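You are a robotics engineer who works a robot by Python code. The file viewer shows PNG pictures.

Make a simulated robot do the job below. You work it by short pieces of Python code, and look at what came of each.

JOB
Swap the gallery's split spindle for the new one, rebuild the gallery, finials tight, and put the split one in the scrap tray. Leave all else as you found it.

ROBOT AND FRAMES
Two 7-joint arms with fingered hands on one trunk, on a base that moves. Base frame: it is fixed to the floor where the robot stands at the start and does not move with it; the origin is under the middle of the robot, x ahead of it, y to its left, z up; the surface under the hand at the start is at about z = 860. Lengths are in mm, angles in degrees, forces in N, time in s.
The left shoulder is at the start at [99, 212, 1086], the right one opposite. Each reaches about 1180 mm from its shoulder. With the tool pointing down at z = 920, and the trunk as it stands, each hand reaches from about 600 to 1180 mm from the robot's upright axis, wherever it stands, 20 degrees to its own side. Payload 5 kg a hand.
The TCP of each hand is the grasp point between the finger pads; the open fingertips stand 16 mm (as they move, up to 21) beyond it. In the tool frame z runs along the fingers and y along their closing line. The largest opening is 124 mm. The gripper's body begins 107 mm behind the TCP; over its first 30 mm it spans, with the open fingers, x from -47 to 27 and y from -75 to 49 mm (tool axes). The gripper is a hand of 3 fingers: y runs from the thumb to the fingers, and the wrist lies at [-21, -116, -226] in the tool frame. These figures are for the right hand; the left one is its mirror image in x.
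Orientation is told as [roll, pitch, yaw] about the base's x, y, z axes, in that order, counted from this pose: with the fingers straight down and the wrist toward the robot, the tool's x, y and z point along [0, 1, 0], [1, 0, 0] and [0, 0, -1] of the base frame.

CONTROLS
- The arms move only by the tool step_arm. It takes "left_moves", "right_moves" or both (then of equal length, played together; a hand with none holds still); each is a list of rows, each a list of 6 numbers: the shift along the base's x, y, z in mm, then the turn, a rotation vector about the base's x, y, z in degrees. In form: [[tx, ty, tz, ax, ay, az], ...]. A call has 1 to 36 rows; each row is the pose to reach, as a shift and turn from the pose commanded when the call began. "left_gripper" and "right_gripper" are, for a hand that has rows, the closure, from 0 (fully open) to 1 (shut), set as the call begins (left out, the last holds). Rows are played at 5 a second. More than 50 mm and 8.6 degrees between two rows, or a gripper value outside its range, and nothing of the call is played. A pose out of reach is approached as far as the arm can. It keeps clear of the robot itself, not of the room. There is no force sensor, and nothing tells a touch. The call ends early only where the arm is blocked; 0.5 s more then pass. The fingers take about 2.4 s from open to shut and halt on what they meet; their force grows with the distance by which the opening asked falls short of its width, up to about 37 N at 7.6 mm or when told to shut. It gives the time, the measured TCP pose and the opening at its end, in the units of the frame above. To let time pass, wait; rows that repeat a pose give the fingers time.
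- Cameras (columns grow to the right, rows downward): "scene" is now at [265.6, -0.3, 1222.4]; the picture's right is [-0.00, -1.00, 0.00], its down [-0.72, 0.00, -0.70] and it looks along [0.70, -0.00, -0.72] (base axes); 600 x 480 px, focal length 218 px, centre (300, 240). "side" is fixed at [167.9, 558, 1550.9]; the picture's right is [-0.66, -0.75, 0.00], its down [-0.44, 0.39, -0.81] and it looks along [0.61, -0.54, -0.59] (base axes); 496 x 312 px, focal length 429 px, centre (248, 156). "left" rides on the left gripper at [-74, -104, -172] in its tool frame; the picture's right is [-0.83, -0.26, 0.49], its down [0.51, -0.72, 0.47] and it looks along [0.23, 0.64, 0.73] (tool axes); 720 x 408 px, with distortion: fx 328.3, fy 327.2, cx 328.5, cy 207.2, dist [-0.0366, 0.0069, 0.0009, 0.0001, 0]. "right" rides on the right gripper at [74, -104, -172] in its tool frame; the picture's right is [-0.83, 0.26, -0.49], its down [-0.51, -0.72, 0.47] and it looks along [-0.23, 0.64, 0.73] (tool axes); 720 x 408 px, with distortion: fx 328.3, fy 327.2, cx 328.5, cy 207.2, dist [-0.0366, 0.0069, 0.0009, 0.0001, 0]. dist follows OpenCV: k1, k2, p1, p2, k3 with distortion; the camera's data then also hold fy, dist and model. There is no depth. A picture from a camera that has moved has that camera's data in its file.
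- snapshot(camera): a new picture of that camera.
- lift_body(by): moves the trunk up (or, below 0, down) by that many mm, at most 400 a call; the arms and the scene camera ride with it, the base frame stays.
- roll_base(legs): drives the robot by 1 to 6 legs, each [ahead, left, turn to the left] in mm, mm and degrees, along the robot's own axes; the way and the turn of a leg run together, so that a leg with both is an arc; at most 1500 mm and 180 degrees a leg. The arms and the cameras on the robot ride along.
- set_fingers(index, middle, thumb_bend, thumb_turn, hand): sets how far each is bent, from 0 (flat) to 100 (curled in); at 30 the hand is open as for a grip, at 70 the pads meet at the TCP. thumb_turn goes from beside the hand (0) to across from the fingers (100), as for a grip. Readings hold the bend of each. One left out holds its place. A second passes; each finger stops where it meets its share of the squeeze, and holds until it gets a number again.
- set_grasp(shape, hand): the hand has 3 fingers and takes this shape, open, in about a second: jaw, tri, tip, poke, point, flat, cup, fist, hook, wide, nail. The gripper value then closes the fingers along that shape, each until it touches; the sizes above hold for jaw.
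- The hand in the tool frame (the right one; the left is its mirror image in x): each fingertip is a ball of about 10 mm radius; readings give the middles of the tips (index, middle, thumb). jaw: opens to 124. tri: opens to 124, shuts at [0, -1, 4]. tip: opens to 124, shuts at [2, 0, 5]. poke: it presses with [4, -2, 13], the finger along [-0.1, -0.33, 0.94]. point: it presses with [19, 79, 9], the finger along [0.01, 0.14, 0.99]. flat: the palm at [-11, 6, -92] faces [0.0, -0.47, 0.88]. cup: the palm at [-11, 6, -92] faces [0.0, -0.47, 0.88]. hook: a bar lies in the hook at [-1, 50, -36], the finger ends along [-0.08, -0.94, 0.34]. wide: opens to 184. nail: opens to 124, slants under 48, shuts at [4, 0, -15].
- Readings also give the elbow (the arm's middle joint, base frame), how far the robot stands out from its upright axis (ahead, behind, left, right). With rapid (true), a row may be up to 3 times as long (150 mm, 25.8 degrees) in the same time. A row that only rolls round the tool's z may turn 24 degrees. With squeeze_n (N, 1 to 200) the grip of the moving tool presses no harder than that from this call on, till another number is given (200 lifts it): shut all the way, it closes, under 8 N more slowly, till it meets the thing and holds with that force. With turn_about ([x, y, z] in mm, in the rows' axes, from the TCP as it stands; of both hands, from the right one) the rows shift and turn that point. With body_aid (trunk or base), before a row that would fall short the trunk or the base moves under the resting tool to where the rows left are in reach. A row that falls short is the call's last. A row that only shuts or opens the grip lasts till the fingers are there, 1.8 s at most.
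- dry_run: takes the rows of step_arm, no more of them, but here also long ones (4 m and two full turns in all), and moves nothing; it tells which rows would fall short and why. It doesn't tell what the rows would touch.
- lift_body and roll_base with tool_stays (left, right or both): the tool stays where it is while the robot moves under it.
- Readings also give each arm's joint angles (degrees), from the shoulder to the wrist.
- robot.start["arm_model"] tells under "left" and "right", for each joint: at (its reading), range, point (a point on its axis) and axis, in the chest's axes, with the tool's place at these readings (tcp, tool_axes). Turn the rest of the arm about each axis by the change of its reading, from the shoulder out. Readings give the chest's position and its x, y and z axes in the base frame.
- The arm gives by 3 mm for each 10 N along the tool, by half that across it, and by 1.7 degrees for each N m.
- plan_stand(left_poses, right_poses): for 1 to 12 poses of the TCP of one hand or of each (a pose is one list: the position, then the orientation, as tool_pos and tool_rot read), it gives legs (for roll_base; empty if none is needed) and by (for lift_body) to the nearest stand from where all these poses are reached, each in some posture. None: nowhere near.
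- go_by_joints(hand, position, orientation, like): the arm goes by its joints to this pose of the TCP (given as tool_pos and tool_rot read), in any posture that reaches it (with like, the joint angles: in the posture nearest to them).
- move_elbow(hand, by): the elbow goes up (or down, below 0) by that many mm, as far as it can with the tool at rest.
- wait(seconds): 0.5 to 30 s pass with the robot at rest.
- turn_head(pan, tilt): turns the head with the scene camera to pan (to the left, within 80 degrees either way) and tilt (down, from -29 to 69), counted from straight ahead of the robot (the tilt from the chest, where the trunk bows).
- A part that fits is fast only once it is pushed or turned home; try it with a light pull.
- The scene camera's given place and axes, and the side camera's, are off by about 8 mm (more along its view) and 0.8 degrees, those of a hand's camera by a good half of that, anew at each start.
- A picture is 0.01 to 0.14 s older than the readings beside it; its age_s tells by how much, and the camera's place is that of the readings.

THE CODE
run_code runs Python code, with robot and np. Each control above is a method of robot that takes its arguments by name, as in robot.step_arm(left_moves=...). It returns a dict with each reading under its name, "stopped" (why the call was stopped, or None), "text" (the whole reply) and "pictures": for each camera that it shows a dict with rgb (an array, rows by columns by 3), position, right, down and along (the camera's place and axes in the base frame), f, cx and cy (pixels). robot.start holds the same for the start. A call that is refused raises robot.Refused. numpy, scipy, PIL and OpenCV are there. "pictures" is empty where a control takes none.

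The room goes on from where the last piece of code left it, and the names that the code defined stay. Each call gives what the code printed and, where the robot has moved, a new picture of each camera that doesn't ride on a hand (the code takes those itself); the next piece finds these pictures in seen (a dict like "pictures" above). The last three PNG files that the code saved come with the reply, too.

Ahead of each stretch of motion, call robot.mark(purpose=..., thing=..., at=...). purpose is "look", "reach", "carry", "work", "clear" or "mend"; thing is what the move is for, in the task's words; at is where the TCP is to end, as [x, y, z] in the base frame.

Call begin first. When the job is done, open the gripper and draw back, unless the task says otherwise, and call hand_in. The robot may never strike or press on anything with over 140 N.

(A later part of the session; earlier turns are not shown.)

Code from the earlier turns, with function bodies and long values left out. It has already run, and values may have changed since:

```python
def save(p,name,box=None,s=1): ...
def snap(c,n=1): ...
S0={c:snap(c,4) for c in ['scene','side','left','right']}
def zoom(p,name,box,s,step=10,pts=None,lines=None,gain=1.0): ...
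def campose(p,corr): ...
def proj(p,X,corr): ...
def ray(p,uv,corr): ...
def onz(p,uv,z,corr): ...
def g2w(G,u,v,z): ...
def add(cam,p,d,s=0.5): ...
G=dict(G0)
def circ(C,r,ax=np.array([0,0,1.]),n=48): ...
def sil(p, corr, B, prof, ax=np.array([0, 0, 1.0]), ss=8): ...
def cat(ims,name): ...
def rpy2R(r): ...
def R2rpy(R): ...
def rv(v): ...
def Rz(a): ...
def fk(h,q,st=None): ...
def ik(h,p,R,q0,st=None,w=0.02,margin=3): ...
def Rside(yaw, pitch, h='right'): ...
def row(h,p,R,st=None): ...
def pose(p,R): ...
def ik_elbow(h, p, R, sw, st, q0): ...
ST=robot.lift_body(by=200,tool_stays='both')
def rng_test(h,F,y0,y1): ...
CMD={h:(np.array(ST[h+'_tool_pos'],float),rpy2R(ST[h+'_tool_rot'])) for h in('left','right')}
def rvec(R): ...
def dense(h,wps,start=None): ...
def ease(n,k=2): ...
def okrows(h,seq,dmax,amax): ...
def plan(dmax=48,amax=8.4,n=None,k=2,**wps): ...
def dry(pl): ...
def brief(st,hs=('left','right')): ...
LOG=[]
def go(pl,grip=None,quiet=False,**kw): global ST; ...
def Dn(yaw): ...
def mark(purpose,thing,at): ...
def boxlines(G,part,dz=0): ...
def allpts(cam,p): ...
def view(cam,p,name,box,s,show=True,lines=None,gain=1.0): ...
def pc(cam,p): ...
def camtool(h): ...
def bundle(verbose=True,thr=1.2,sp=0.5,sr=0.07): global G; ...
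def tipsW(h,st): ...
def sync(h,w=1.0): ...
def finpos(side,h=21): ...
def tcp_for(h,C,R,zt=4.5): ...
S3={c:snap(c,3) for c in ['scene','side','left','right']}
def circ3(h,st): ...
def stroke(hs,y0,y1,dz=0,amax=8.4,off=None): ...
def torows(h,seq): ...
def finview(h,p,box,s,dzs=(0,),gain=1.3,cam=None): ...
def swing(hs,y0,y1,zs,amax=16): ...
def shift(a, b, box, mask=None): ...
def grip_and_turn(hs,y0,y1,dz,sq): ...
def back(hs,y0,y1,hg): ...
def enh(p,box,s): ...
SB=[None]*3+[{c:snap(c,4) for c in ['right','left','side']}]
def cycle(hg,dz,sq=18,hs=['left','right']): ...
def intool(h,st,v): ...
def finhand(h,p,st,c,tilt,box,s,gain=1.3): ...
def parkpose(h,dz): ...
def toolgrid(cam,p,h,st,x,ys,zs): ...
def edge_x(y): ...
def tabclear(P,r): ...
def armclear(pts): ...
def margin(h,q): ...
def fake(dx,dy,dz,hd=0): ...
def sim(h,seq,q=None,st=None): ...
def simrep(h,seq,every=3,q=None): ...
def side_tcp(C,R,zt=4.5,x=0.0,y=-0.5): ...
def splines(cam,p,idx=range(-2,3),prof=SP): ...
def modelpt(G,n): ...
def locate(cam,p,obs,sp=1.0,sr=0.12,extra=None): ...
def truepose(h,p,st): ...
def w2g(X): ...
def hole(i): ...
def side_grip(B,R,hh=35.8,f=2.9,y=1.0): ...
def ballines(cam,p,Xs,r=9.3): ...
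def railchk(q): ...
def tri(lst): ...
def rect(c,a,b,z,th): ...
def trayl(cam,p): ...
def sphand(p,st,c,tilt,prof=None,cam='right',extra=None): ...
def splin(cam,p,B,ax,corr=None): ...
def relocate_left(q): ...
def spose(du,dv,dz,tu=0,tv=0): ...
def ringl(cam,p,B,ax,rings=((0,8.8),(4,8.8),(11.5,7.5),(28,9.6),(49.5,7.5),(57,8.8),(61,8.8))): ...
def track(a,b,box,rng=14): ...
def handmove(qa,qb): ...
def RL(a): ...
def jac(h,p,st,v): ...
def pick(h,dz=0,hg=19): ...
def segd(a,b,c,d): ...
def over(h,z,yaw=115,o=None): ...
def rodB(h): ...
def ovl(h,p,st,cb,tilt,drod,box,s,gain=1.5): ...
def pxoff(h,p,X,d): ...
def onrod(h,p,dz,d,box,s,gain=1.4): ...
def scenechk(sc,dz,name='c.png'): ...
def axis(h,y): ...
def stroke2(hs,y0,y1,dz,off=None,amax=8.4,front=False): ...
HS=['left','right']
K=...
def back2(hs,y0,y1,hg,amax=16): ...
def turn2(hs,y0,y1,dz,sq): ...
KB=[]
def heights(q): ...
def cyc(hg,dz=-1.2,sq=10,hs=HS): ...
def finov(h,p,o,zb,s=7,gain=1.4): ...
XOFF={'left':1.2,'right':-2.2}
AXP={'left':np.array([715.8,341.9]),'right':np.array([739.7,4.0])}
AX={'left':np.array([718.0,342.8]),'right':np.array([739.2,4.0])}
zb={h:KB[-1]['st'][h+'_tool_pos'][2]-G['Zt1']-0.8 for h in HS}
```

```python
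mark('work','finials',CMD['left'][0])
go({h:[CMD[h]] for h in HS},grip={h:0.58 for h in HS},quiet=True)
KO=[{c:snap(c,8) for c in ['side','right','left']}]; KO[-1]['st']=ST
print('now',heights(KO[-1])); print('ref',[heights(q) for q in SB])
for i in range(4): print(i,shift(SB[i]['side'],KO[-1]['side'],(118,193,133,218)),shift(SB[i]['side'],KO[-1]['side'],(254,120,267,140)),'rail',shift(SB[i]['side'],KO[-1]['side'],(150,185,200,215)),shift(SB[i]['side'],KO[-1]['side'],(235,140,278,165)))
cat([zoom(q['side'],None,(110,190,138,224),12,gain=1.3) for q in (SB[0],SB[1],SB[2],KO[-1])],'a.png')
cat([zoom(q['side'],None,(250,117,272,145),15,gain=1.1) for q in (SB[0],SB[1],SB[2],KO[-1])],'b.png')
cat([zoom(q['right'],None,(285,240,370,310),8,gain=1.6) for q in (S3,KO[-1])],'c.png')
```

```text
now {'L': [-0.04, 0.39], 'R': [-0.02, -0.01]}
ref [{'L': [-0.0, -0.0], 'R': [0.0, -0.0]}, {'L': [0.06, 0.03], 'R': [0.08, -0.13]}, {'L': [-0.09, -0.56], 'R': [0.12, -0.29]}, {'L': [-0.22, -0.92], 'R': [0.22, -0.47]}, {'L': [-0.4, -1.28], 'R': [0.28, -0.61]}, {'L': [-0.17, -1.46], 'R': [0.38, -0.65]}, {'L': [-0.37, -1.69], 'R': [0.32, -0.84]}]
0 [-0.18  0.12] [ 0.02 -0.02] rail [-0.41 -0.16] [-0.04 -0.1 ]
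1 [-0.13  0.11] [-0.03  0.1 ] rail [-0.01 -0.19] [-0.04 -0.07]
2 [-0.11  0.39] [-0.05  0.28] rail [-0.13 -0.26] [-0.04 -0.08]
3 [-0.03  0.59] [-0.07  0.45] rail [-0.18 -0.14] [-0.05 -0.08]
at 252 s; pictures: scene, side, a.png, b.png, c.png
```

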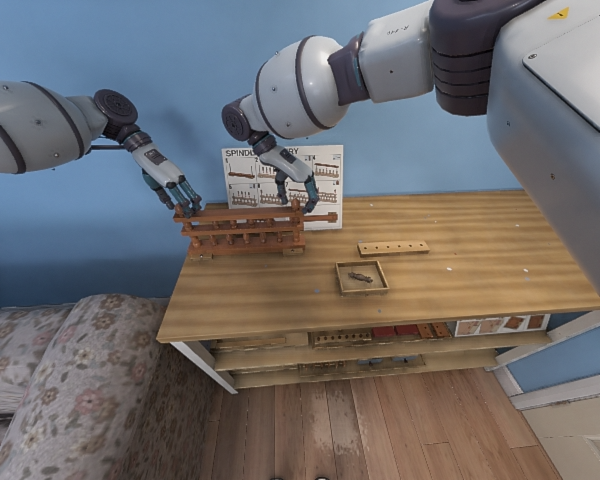

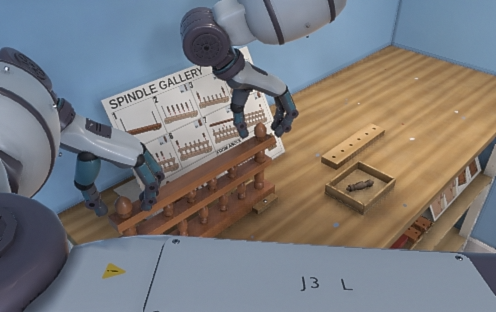

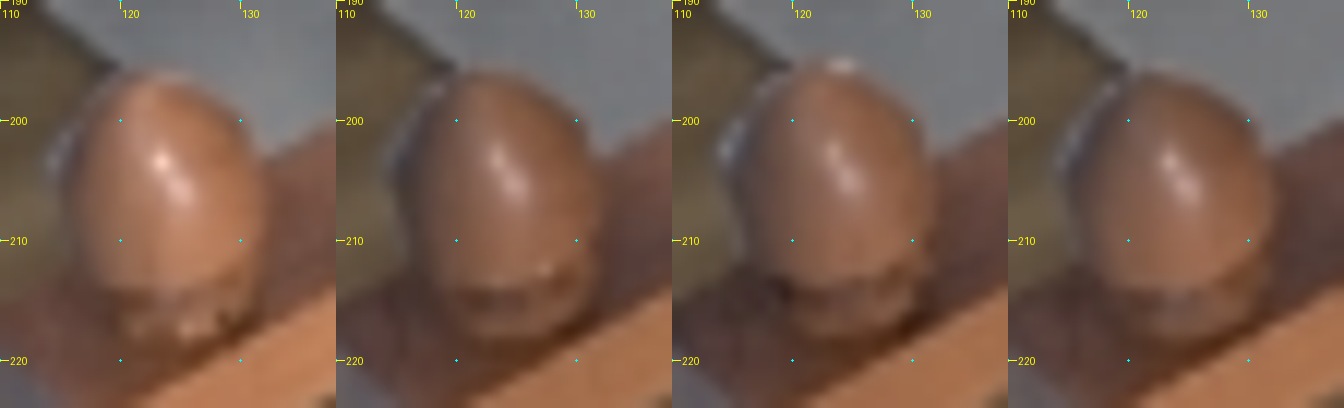

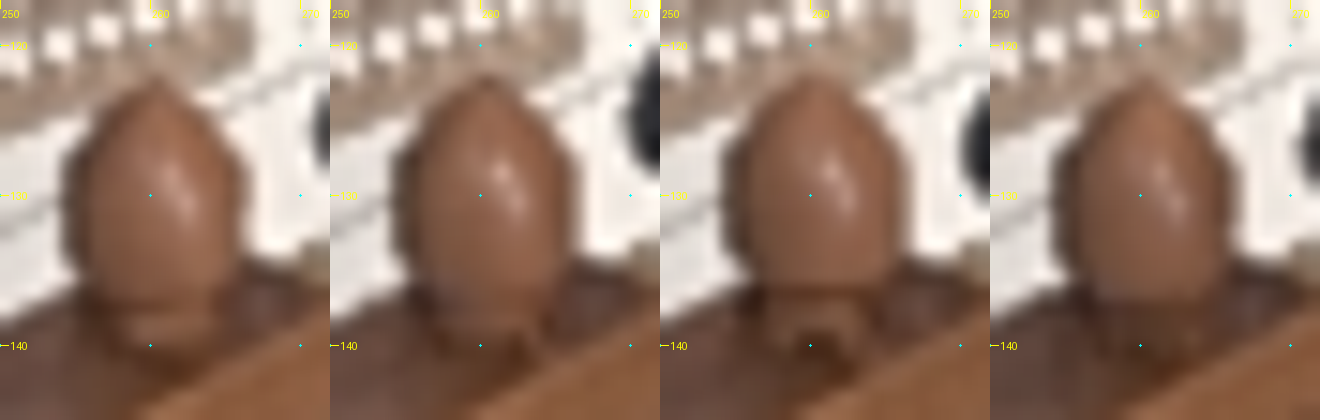

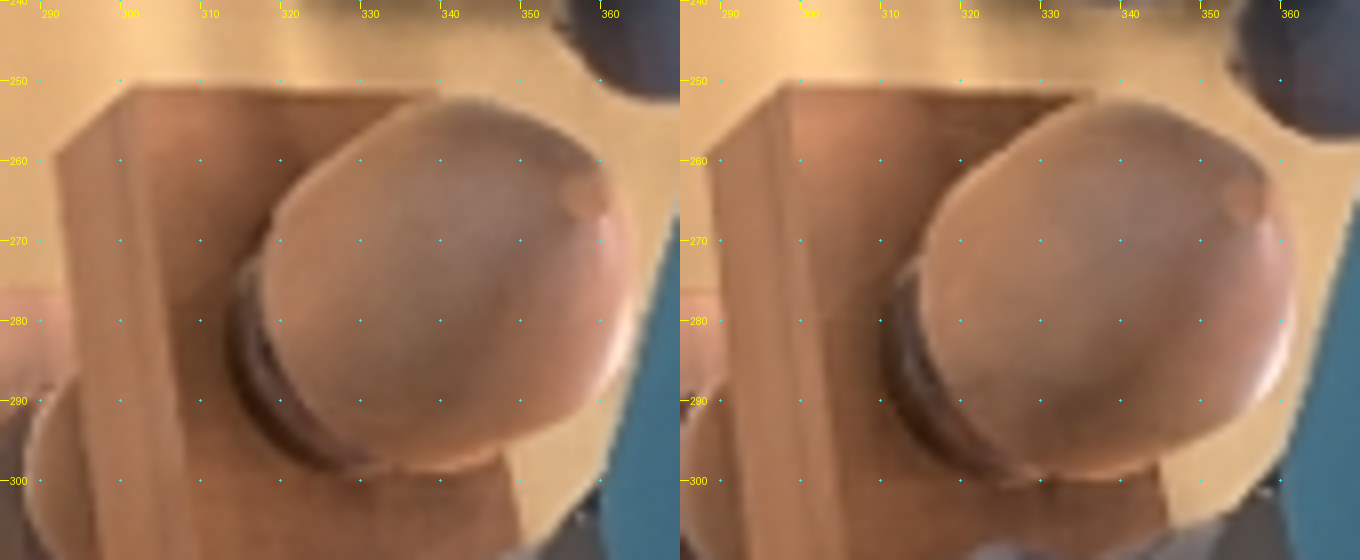

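```python
def back3(hs,y0,y1,hg,amax=16):
    n=1
    while np.max(np.abs(np.diff(np.r_[0,ease(n)])))*abs(y1-y0)>amax: n+=1
    ys=y0+(y1-y0)*ease(n); pl={}
    for h in hs:
        z=G['Zt1']+hg+4.5; o=np.array([XOFF[h],-0.5,0]); c=np.r_[axis(h,y1),z]-Dn(y1)@o
        pl[h]=[(c,Dn(y)) for y in ys]
    d=dry(pl)
    if d!=['every row is in reach']: print(d); return False
    mark('work','finials',pl[hs[0]][-1][0])
    return go(pl)
back3(HS,-115,60,19.5)
KB.append({c:snap(c,3) for c in ['left','right','scene']}); KB[-1]['st']=ST
zb={h:KB[-1]['st'][h+'_tool_pos'][2]-G['Zt1']-0.1 for h in HS}; print(zb,ST['chest position'])
cat([finov(h,KB[-1][h],(XOFF[h],-0.5),zb[h],7) for h in HS],'a.png')
```

```text
left t 256.2 pos [ 716.9  340.9 1047.6] rot [0.2, 0.2, 59.6] err [-0.7 -1.  -1.5] [-0.07  0.27 -0.4 ] open 51.0 elbow [354.9, 578.8, 1360.3] q [124, 54, -110, 110, 60, -94, 116] tips [[-9.2, 36.0, 5.8], [14.6, 34.3, 5.2], [0.0, -36.4, 3.0]]
right t 256.2 pos [ 737.     5.7 1048.9] rot [0.1, 0.0, 60.1] err [-0.9  0.2 -0.2] [0.05 0.09 0.1 ] open 51.7 elbow [455.4, -457.7, 1394.7] q [126, 34, -114, 99, 100, -36, 0] tips [[8.8, 36.1, 5.0], [-15.8, 36.5, 5.7], [-0.2, -36.7, 3.8]]
{'left': np.float64(22.4455713873489), 'right': np.float64(23.74557138734908)} [33.6, 0.3, 1312.3]
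at 256 s; pictures: scene, side, a.png
```

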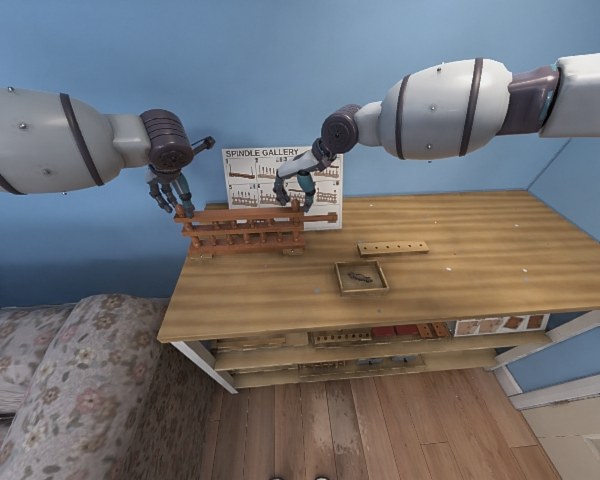

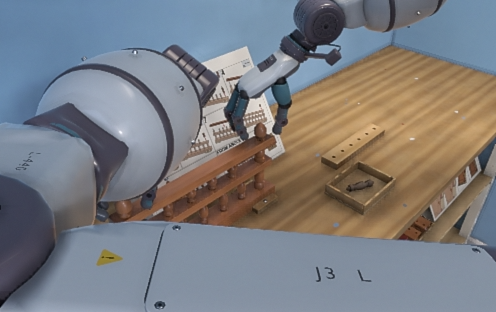

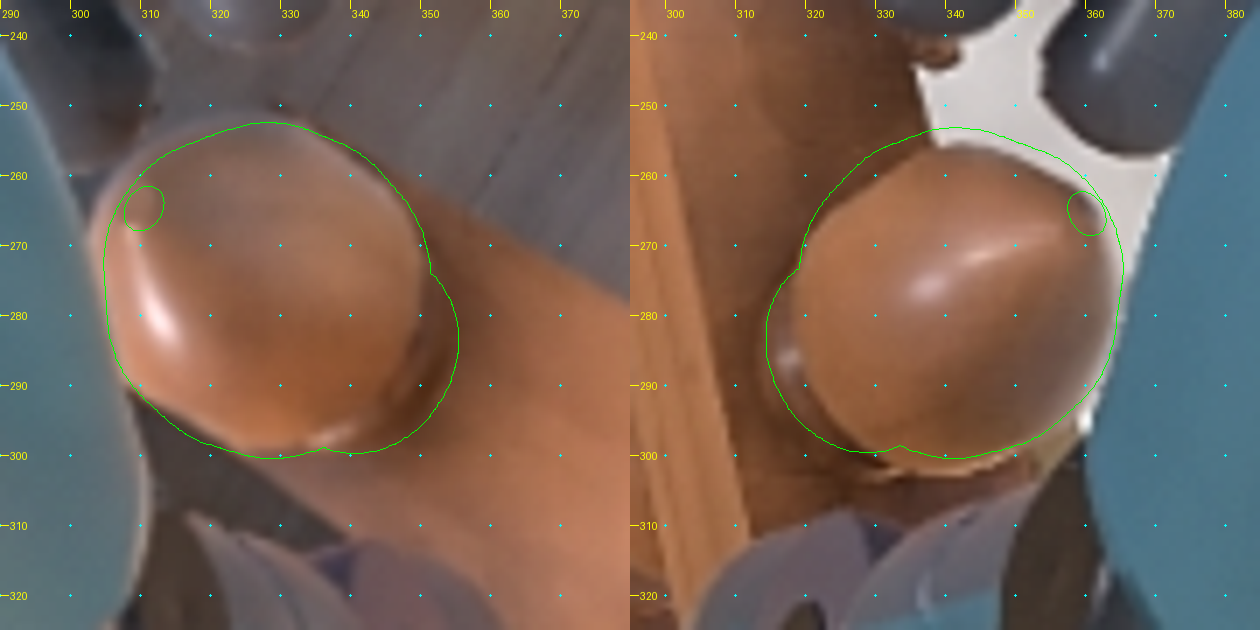

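```python
cor={'left':np.array([0.1,1.3]),'right':np.array([-0.9,-1.5])}
for h in HS: AXP[h]=AXP[h]+cor[h]*1.15; AX[h]=AX[h]+cor[h]*0.4
pl=stroke2(HS,60,-50,-0.3,amax=7)
st0={h:(np.r_[axis(h,60),CMD[h][0][2]]-Dn(60)@np.array([XOFF[h],-0.5,0]),Dn(60)) for h in HS}
for h in HS: pl[h]=[st0[h]]*2+pl[h]
d=dry(pl); print(len(pl['left']),d)
if d==['every row is in reach']:
    mark('work','finials',pl['left'][-1][0])
    go(pl,grip={h:1 for h in HS},squeeze_n=200)
    for h in HS: print(h,circ3(h,ST),ST[h+'_bend'])
    K.append({c:snap(c,4) for c in ['left','right','scene','side']}); K[-1]['st']=ST
    cat([zoom(K[-1]['left'],None,(285,225,385,345),6,gain=1.4),zoom(K[-1]['right'],None,(285,225,385,345),6,gain=1.4)],'a.png')
```

```text
20 ['every row is in reach']
left t 260.8 pos [ 714.9  341.7 1047.8] rot [0.0, -0.2, -50.2] err [-1.9 -0.5 -1. ] [-0.15 -0.13 -0.2 ] open 15.0 elbow [268.6, 640.3, 1336.2] q [123, 68, -109, 100, 109, -47, -26] tips [[-3.9, 17.6, 5.5], [15.9, 13.9, 4.1], [-3.0, -21.1, 3.2]]
right t 260.8 pos [ 741.2    6.9 1048.2] rot [0.2, -0.1, -49.8] err [ 0.4  2.8 -0.6] [ 0.05 -0.22  0.2 ] open 15.4 elbow [504.0, -300.8, 1439.8] q [130, 15, -118, 97, 77, -89, 131] tips [[8.0, 18.2, 4.0], [-16.8, 17.3, 4.8], [0.1, -18.2, 3.1]]
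left (array([ 2.8, -1.6]), np.float64(20.3), array([ 716. ,  344.7, 1043.5])) [64.0, 67.0, 63.0, 100.0]
right (array([-3.8,  1.7]), np.float64(20.3), array([ 739.4,    3.1, 1044.2])) [65.0, 65.0, 64.0, 100.0]
at 261 s; pictures: scene, side, a.png
```

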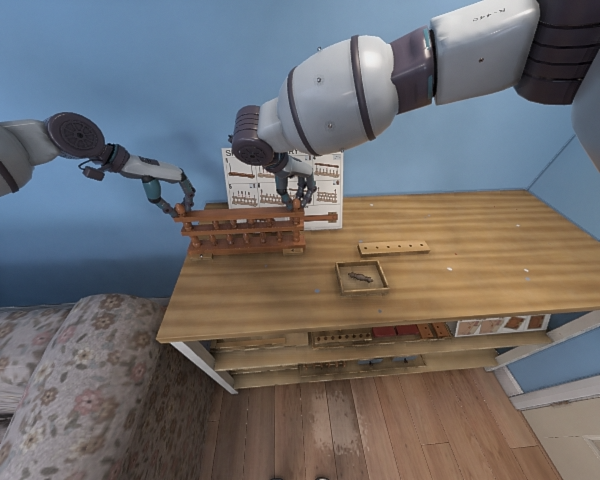

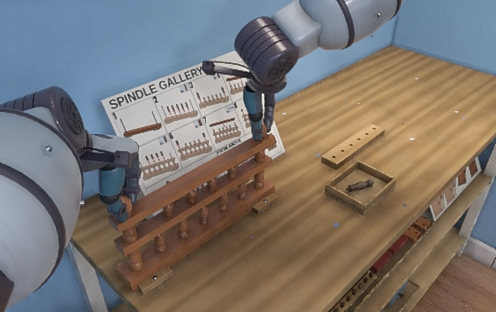

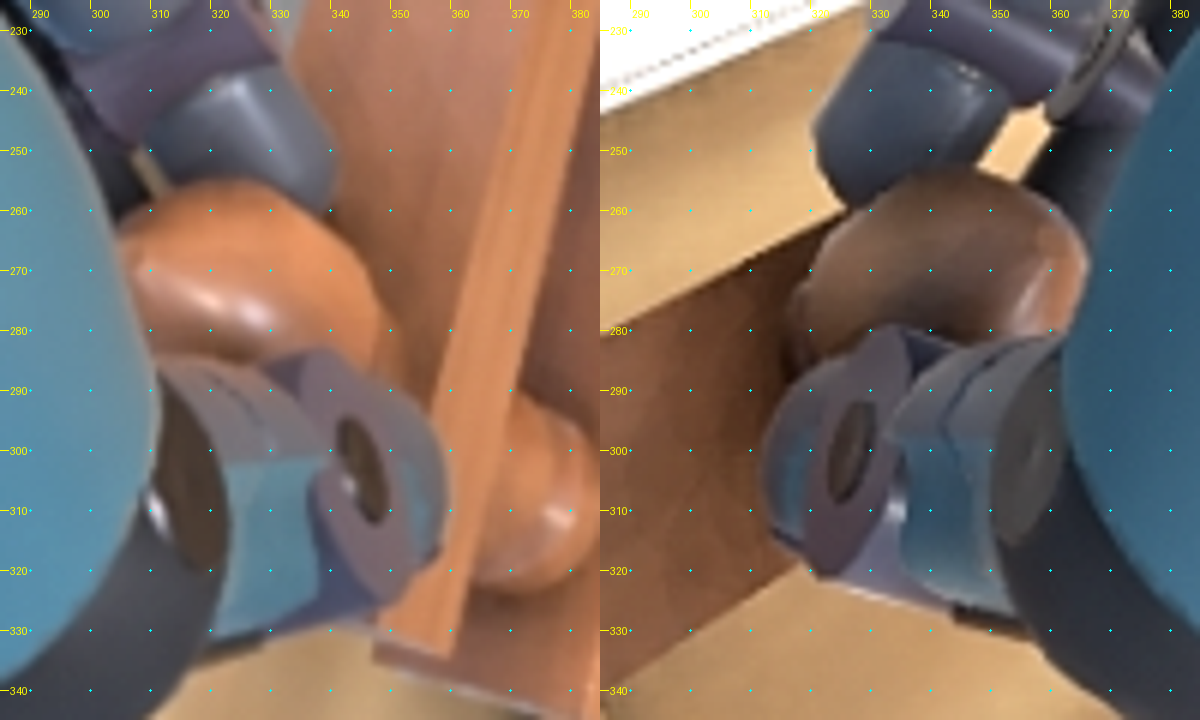

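```python
PRE={c:snap(c,10) for c in ['left','right','side']}
pl=stroke2(HS,-50,-115,-0.2,amax=6)
d=dry(pl); print(len(pl['left']),d)
if d==['every row is in reach']:
    mark('work','finials',pl['left'][-1][0])
    go(pl)
    for h in HS: print(h,circ3(h,ST),ST[h+'_bend'])
    K.append({c:snap(c,10) for c in ['left','right','scene','side']}); K[-1]['st']=ST
    cat([zoom(K[-1]['left'],None,(285,225,385,345),6,gain=1.4),zoom(K[-1]['right'],None,(285,225,385,345),6,gain=1.4)],'a.png')
    def hp(p,box,s=9,g=9):
        from scipy.ndimage import gaussian_filter as gf
        a=np.log(p['rgb'].astype(float).sum(2)+10); b=gf(a,0.6)-gf(a,2.2)
        return zoom(np.repeat(np.clip(128+b*255*g,0,255).astype(np.uint8)[...,None],3,2),None,box,s,step=1000)
    cat([hp(q['right'],(310,245,372,305),7) for q in(K[-3],PRE,K[-1])],'b.png')
    cat([hp(q['left'],(298,245,360,305),7) for q in(K[-3],PRE,K[-1])],'c.png')
```

```text
13 ['every row is in reach']
left t 263.9 pos [ 715.2  345.  1047.2] rot [0.4, -0.3, -114.8] err [-1.5  1.6 -1.4] [-0.44 -0.24  0.2 ] open 15.1 elbow [363.2, 578.0, 1317.0] q [116, 54, -100, 77, 131, -86, -96] tips [[-12.8, 13.9, 3.9], [16.3, 15.9, 5.0], [-2.5, -20.0, 2.1]]
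right t 263.9 pos [ 743.5    3.2 1049.4] rot [0.6, 0.3, -114.7] err [2.9 1.2 0.8] [ 0.02 -0.67  0.3 ] open 14.8 elbow [516.6, -217.1, 1426.8] q [128, 4, -122, 72, 113, -104, 173] tips [[9.2, 15.7, 3.4], [-16.4, 18.9, 4.9], [-2.8, -20.0, 2.8]]
left (array([2.8, 0.1]), np.float64(20.8), array([ 717.7,  343.7, 1043.6])) [69.0, 66.0, 63.0, 100.0]
right (array([-5.7,  0.8]), np.float64(21.0), array([ 738.1,    4.8, 1045.6])) [67.0, 65.0, 64.0, 100.0]
at 264 s; pictures: scene, side, a.png, b.png, c.png
```

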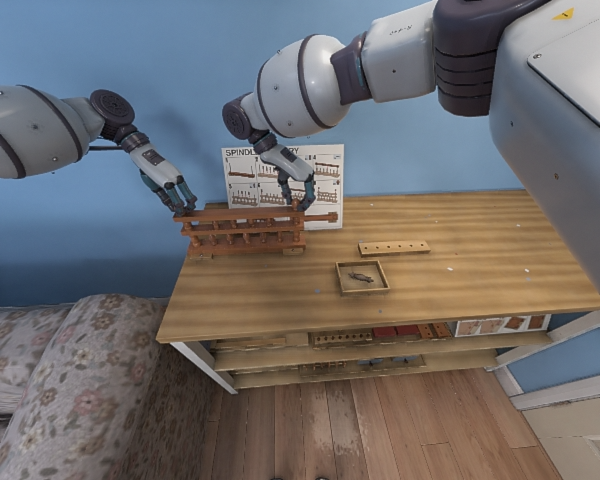

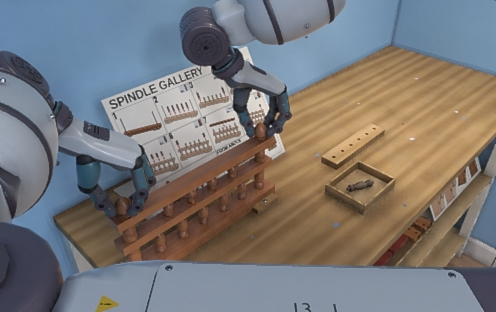

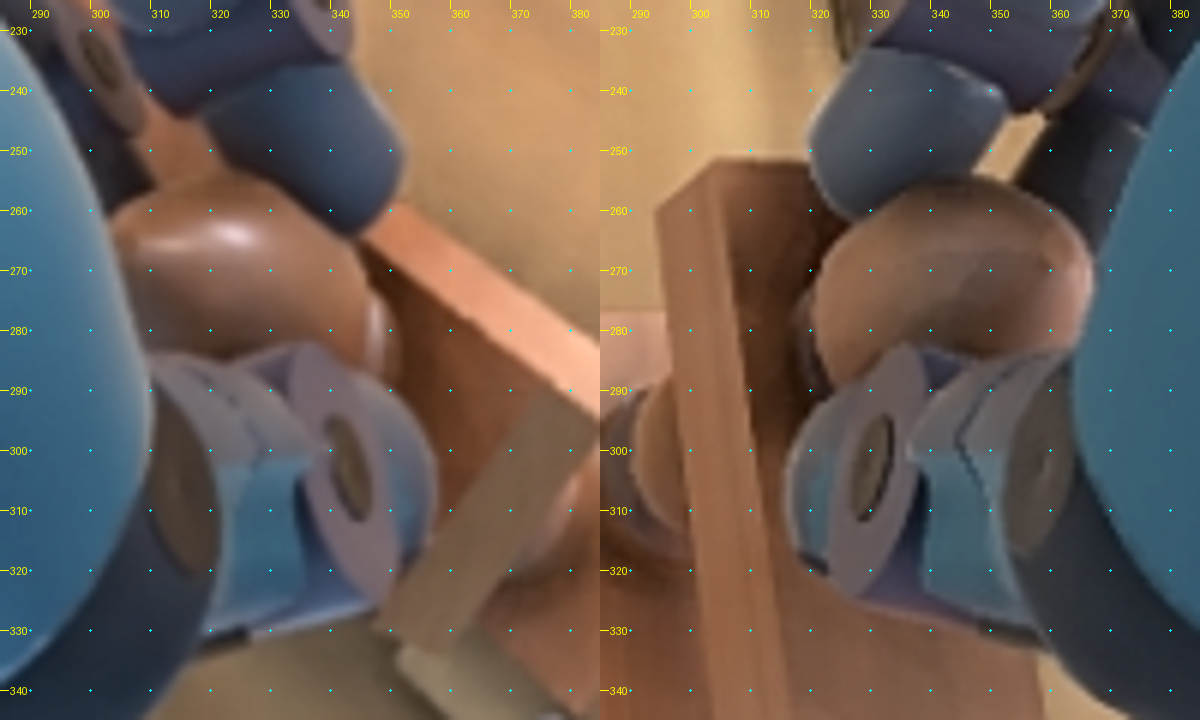

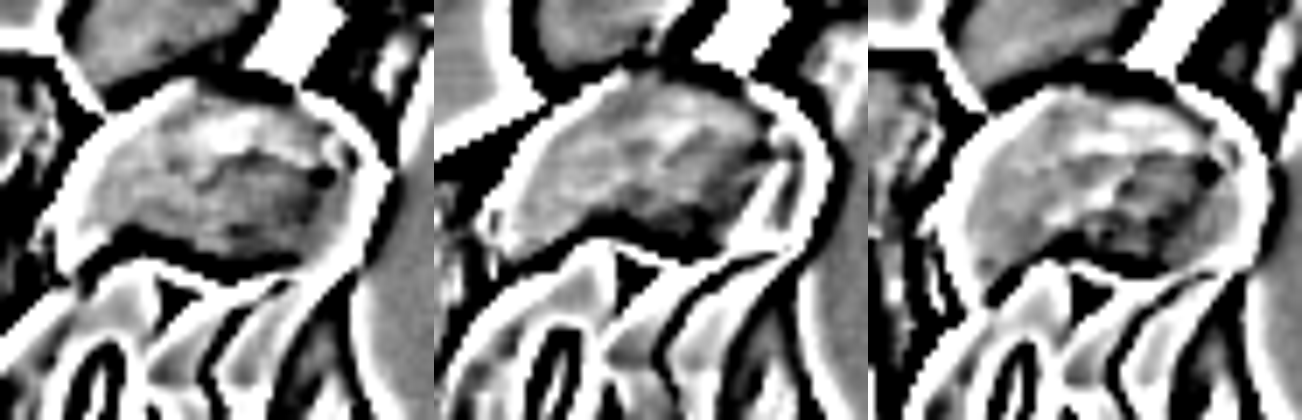

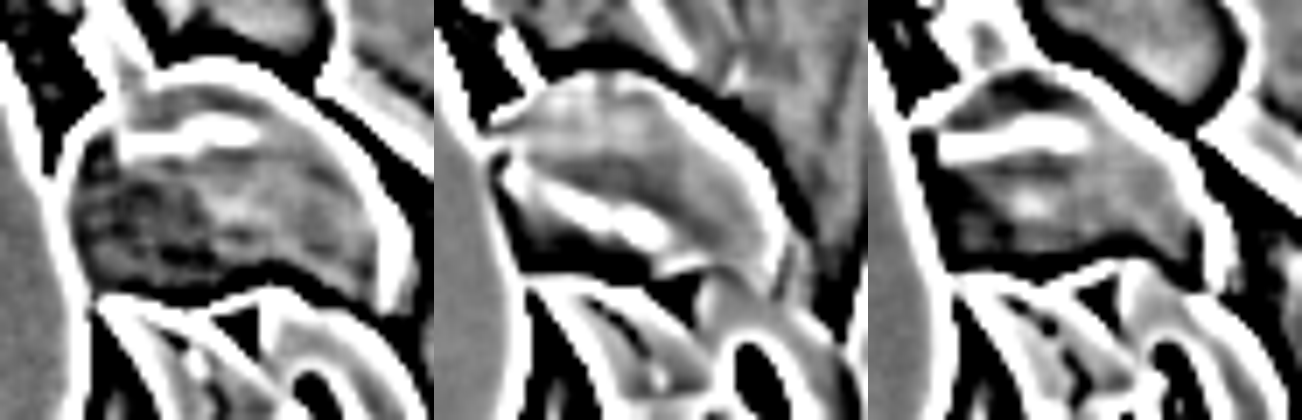

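```python
mark('clear','finials',CMD['left'][0])
go({h:[CMD[h]] for h in HS},grip={h:0.58 for h in HS})
KO.append({c:snap(c,16 if c=='side' else 8) for c in ['side','right','left']}); KO[-1]['st']=ST
a,b=KO[-2],KO[-1]
for nm,bx in (('L',(118,193,133,218)),('Ltop',(116,194,131,208)),('R',(254,120,267,140)),('Rtop',(253,120,268,133)),('railL',(150,185,200,215)),('railR',(235,140,278,165)),('poster',(105,85,190,120))):
    print(nm,shift(a['side'],b['side'],bx),'vs start',shift(S3['side'],b['side'],bx),shift(S0['side'],b['side'],bx))
cat([zoom(q['side'],None,(110,190,138,224),12,gain=1.3) for q in (SB[0],SB[1],a,b)],'a.png')
cat([zoom(q['right'],None,(285,240,370,310),5,gain=1.6) for q in (S3,a,b)],'b.png')
cat([zoom(q['left'],None,(295,240,400,340),6,gain=1.4) for q in (a,b)],'c.png')
```

```text
left t 266.3 pos [ 716.2  344.2 1049. ] rot [0.1, 0.1, -115.0] err [-0.5  0.8  0.4] [ 0.05 -0.13 -0.  ] open 51.0 elbow [362.9, 575.4, 1323.1] q [115, 54, -101, 77, 131, -86, -96] tips [[-9.5, 35.7, 4.7], [15.4, 36.8, 5.3], [-0.4, -37.1, 4.0]]
right t 266.3 pos [ 740.1    3.4 1047.7] rot [0.2, 0.1, -114.9] err [-0.5  1.4 -0.9] [ 0.01 -0.22  0.1 ] open 51.1 elbow [514.8, -208.7, 1429.5] q [128, 4, -123, 72, 113, -104, 172] tips [[9.3, 35.4, 5.1], [-15.1, 34.7, 4.0], [-0.2, -37.3, 4.1]]
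L [0.12 0.11] vs start [-0.03  0.15] [0.32 0.45]
Ltop [0.09 0.19] vs start [0.18 0.4 ] [0.37 0.42]
R [-0.02  0.08] vs start [0.   0.06] [0.02 0.01]
Rtop [0.   0.06] vs start [0.02 0.04] [ 0.04 -0.02]
railL [-0.12  0.2 ] vs start [-0.45  0.03] [ 0.32 -0.3 ]
railR [0.01 0.07] vs start [-0.02 -0.03] [-0.13 -0.09]
poster [-0.  0.] vs start [-0. -0.] [ 0. -0.]
at 266 s; pictures: scene, side, a.png, b.png, c.png
```

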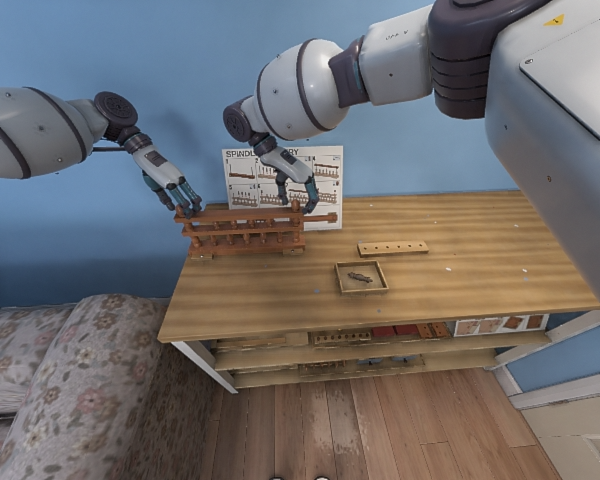

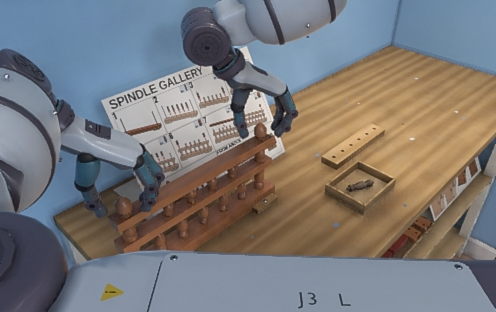

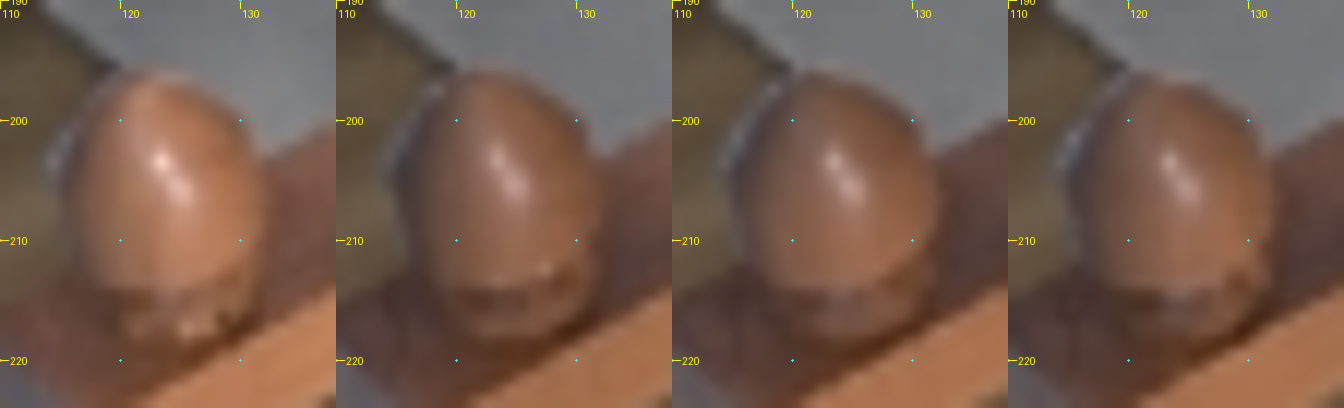

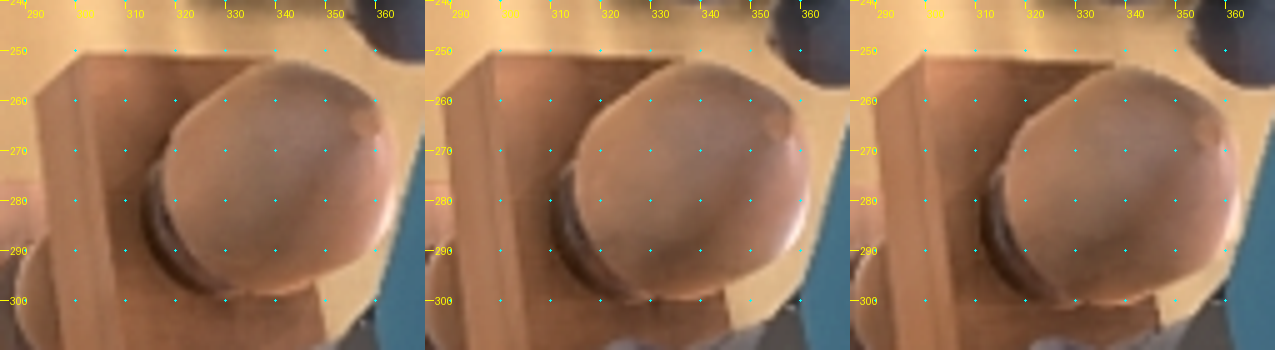

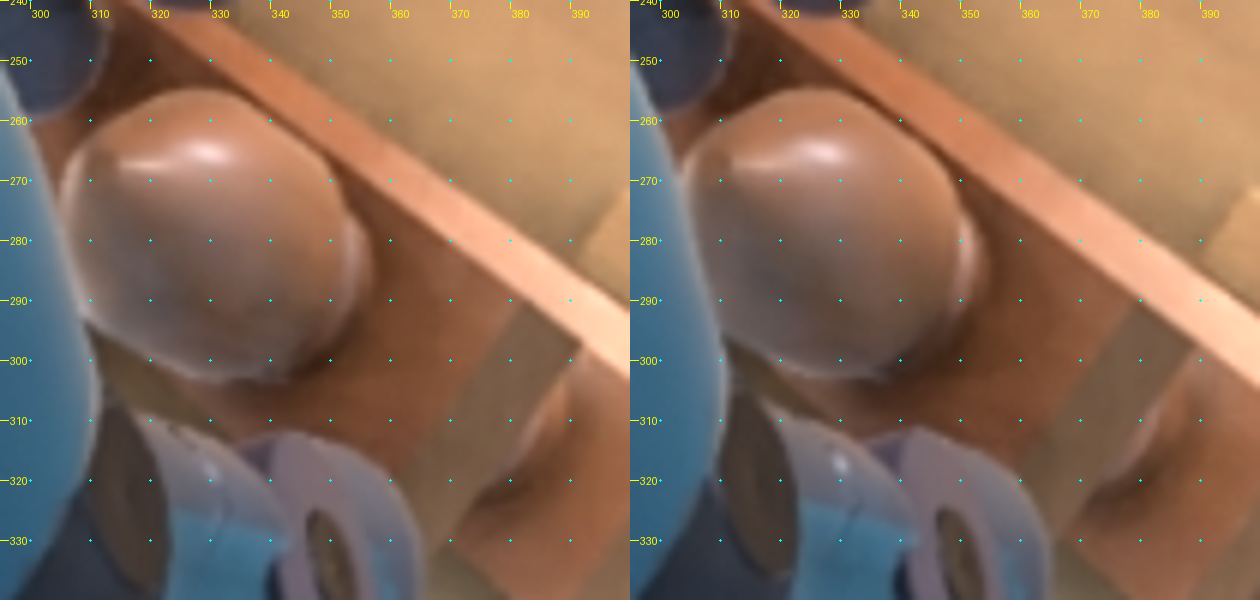

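```python
from scipy.ndimage import gaussian_filter as gf, shift as ndshift
def hp2(p,box,d=(0,0),s=7,g=14,ch=None):
    a=p['rgb'].astype(float); a=np.log(a.sum(2)+10) if ch is None else np.log((a[...,0]+5)/(a[...,2]+5))
    a=ndshift(a,(-d[1],-d[0]),order=3); b=gf(a,0.6)-gf(a,1.6)
    return zoom(np.repeat(np.clip(128+b*255*g,0,255).astype(np.uint8)[...,None],3,2),None,box,s,step=1000)
qs=[S3,KO[0],KO[1]]
ds=[shift(KO[1]['right'],q['right'],(312,250,364,302)) for q in qs]; print(ds)
cat([hp2(q['right'],(308,248,366,304),d,8) for q,d in zip(qs,ds)],'a.png')
qs=[SB[1],KO[0],KO[1]]
ds=[shift(KO[1]['left'],q['left'],(308,252,356,300)) for q in qs]; print(ds)
cat([hp2(q['left'],(300,250,358,306),d,8) for q,d in zip(qs,ds)],'b.png')
print([(l['time_s'],l['left_tool_rot'][2],l['right_tool_rot'][2],l['left_opening']) for l in LOG[-8:]])
```

```text
[array([ 1.72, -1.69]), array([-0.65, -1.  ]), array([0., 0.])]
Traceback (most recent call last):
  File "code112", line 10, in <module>
    ds=[shift(KO[1]['left'],q['left'],(308,252,356,300)) for q in qs]; print(ds)
                            ~^^^^^^^^
KeyError: 'left'
at 266 s; pictures: a.png
```

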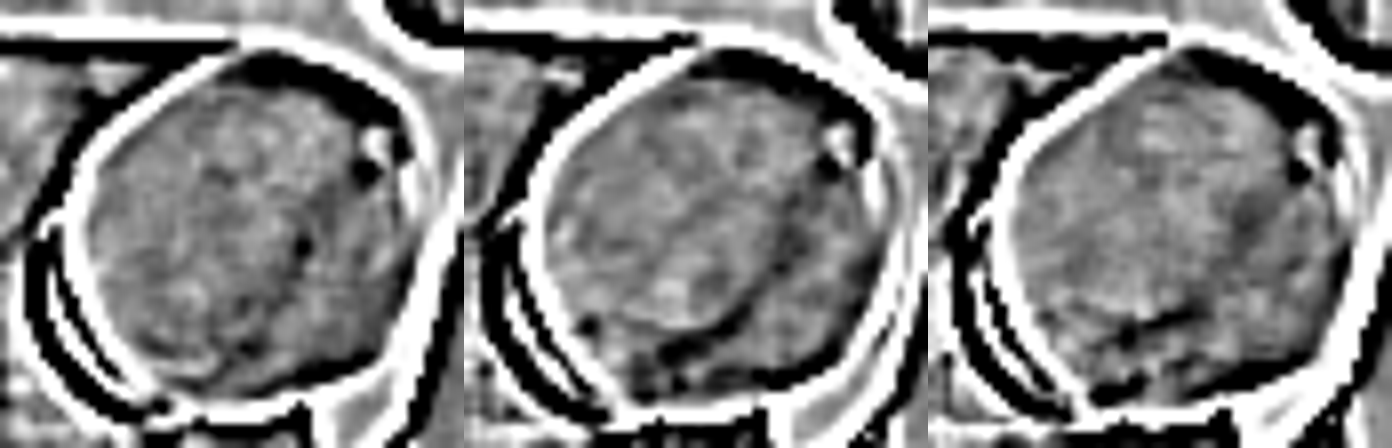

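```python
print([(l['time_s'],l['left_tool_rot'][2],l['right_tool_rot'][2],l['left_opening']) for l in LOG[-8:]])
zb={h:KO[1]['st'][h+'_tool_pos'][2]-G['Zt1'] for h in HS}
cat([finov(h,KO[1][h],(XOFF[h],-0.5),zb[h],7) for h in HS],'b.png')
print({h:(CMD[h][0].round(1),KO[1]['st'][h+'_tool_pos']) for h in HS})
back3(HS,-115,60,19.5)
KB.append({c:snap(c,3) for c in ['left','right','scene']}); KB[-1]['st']=ST
zb={h:KB[-1]['st'][h+'_tool_pos'][2]-G['Zt1'] for h in HS}; print(zb,ST['chest position'])
cat([finov(h,KB[-1][h],(XOFF[h],-0.5),zb[h],7) for h in HS],'a.png')
```

```text
[(236.9, -115.2, -115.0, 16.5), (242.4, 115.0, 115.0, 52.6), (250.3, -115.1, -115.0, 20.5), (252.3, -115.1, -114.6, 51.0), (256.2, 59.6, 60.1, 51.0), (260.8, -50.2, -49.8, 15.0), (263.9, -114.8, -114.7, 15.1), (266.3, -115.0, -114.9, 51.0)]
{'left': (array([ 716.7,  343.4, 1048.6]), [716.2, 344.2, 1049.0]), 'right': (array([ 740.6,    2. , 1048.6]), [740.1, 3.4, 1047.7])}
left t 269.4 pos [ 717.4  341.8 1049.4] rot [-0.3, -0.1, 59.9] err [-0.3 -1.4  0.3] [-0.06 -0.31 -0.1 ] open 51.0 elbow [349.6, 581.0, 1348.3] q [121, 55, -107, 110, 59, -95, 115] tips [[-9.5, 35.7, 4.7], [15.4, 36.8, 5.3], [-0.4, -37.1, 4.0]]
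right t 269.4 pos [ 735.7    4.2 1049. ] rot [-0.2, 0.1, 60.2] err [-1.4  0.1 -0.1] [-0.19 -0.12  0.2 ] open 51.1 elbow [453.4, -449.1, 1408.6] q [127, 34, -117, 99, 101, -34, 0] tips [[9.3, 35.4, 5.1], [-15.1, 34.7, 4.0], [-0.2, -37.3, 4.1]]
{'left': np.float64(24.345571387349082), 'right': np.float64(23.94557138734899)} [33.6, 0.4, 1313.1]
at 269 s; pictures: scene, side, b.png, a.png
```

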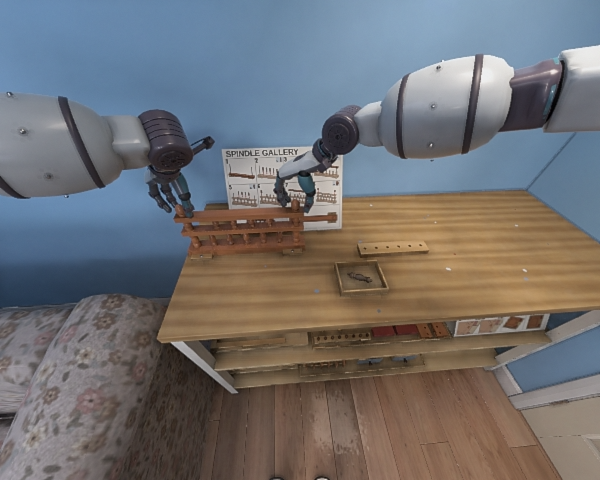

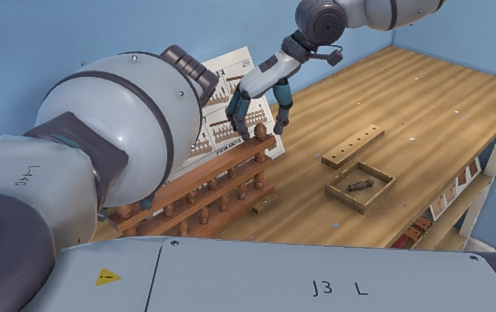

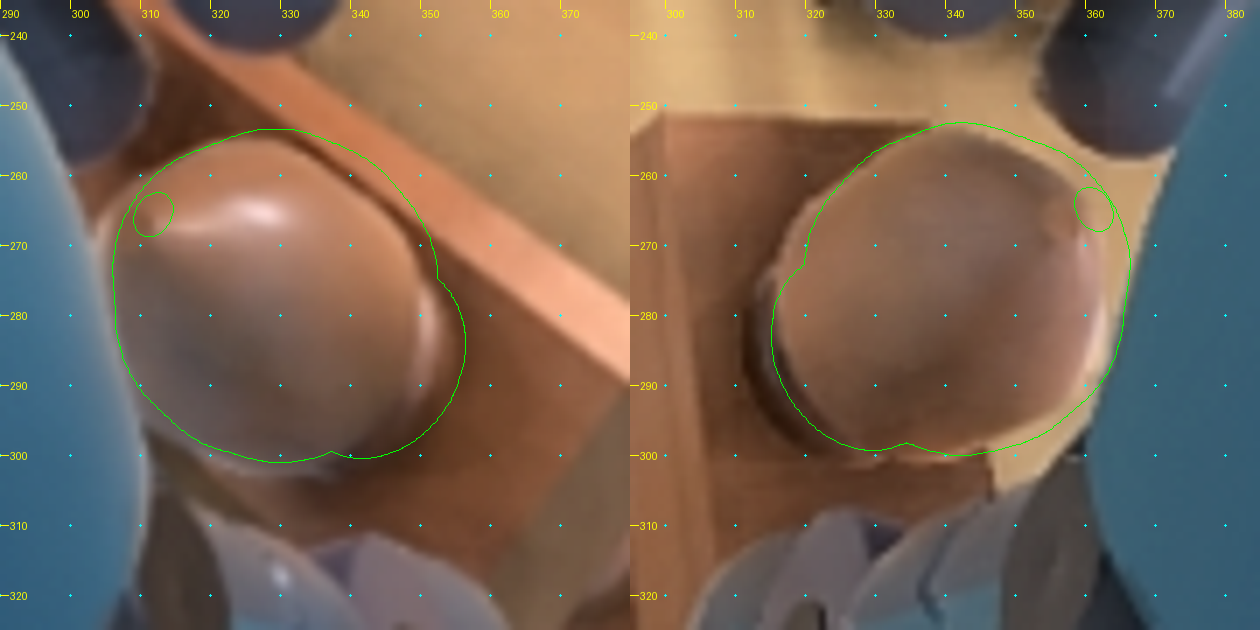

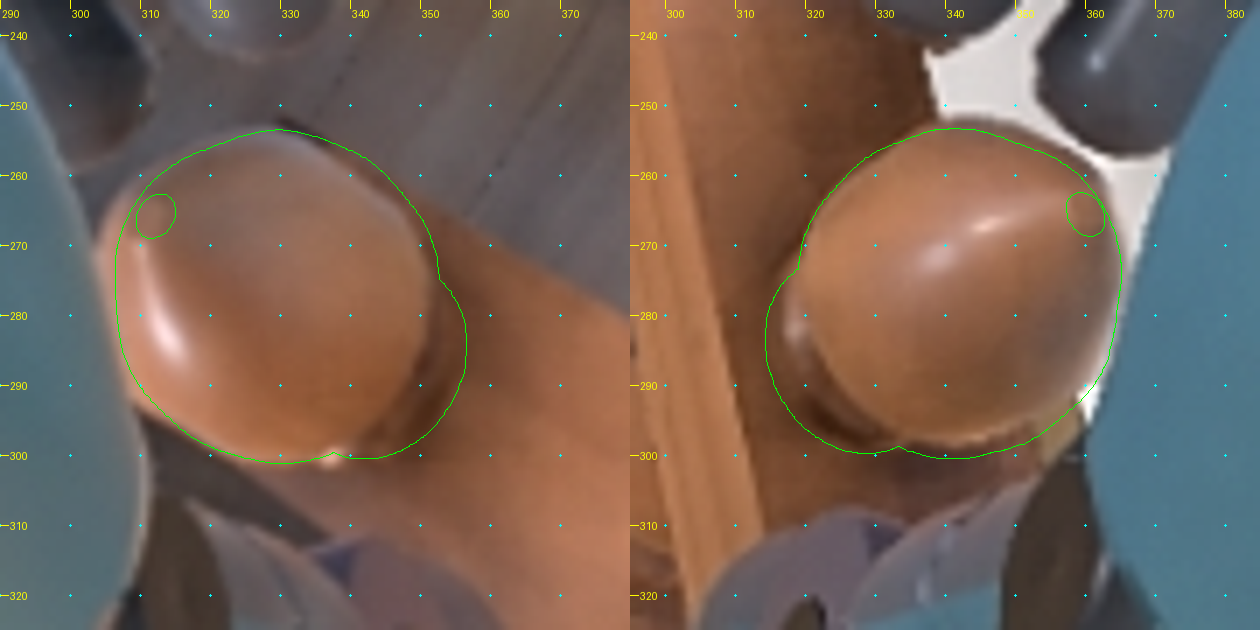

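```python
c60={'left':np.array([-0.7,0.8]),'right':np.array([0.9,0.7])}; cm={'left':np.array([1.3,-0.6]),'right':np.array([1.6,0.9])}
for h in HS:
    a60=axis(h,60)+c60[h]; AX[h]=AX[h]+cm[h]; AXP[h]=AX[h]+(a60-AX[h])*230/175
pl=stroke2(HS,60,-115,-0.3,amax=7)
st0={h:(np.r_[axis(h,60),CMD[h][0][2]]-Dn(60)@np.array([XOFF[h],-0.5,0]),Dn(60)) for h in HS}
for h in HS: pl[h]=[st0[h]]*2+pl[h]
d=dry(pl); print(len(pl['left']),d)
if d==['every row is in reach']:
    mark('work','finials',pl['left'][-1][0])
    go(pl,grip={h:1 for h in HS},squeeze_n=200)
    for h in HS: print(h,circ3(h,ST),ST[h+'_bend'])
    K.append({c:snap(c,4) for c in ['left','right','scene','side']}); K[-1]['st']=ST
    cat([zoom(K[-1]['left'],None,(285,225,385,345),6,gain=1.4),zoom(K[-1]['right'],None,(285,225,385,345),6,gain=1.4)],'a.png')
```

```text
30 ['every row is in reach']
left t 275.8 pos [ 719.7  343.2 1048.2] rot [-0.1, -0.4, -114.5] err [ 1.7  0.4 -0.6] [-0.32  0.26  0.5 ] open 12.0 elbow [364.0, 576.4, 1313.5] q [114, 54, -98, 76, 130, -87, -95] tips [[-6.9, 20.6, 5.2], [15.6, 6.2, 2.3], [-17.7, -14.0, 1.3]]
right t 275.8 pos [ 749.3    2.1 1043. ] rot [0.5, -0.2, -114.6] err [ 7.1 -0.8 -5.8] [-0.39 -0.37  0.4 ] open 11.4 elbow [518.2, -207.6, 1426.2] q [128, 3, -124, 71, 113, -104, 172] tips [[9.1, 1.8, 0.3], [-15.6, 22.4, 6.1], [-22.9, -14.7, -1.7]]
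left (array([-3.8,  0.6]), np.float64(20.2), array([ 716. ,  344.2, 1045.3])) [63.0, 71.0, 65.0, 94.0]
right (array([-11.4,   2.3]), np.float64(20.5), array([ 738. ,    4.7, 1041.3])) [73.0, 62.0, 65.0, 100.0]
at 276 s; pictures: scene, side, a.png
```

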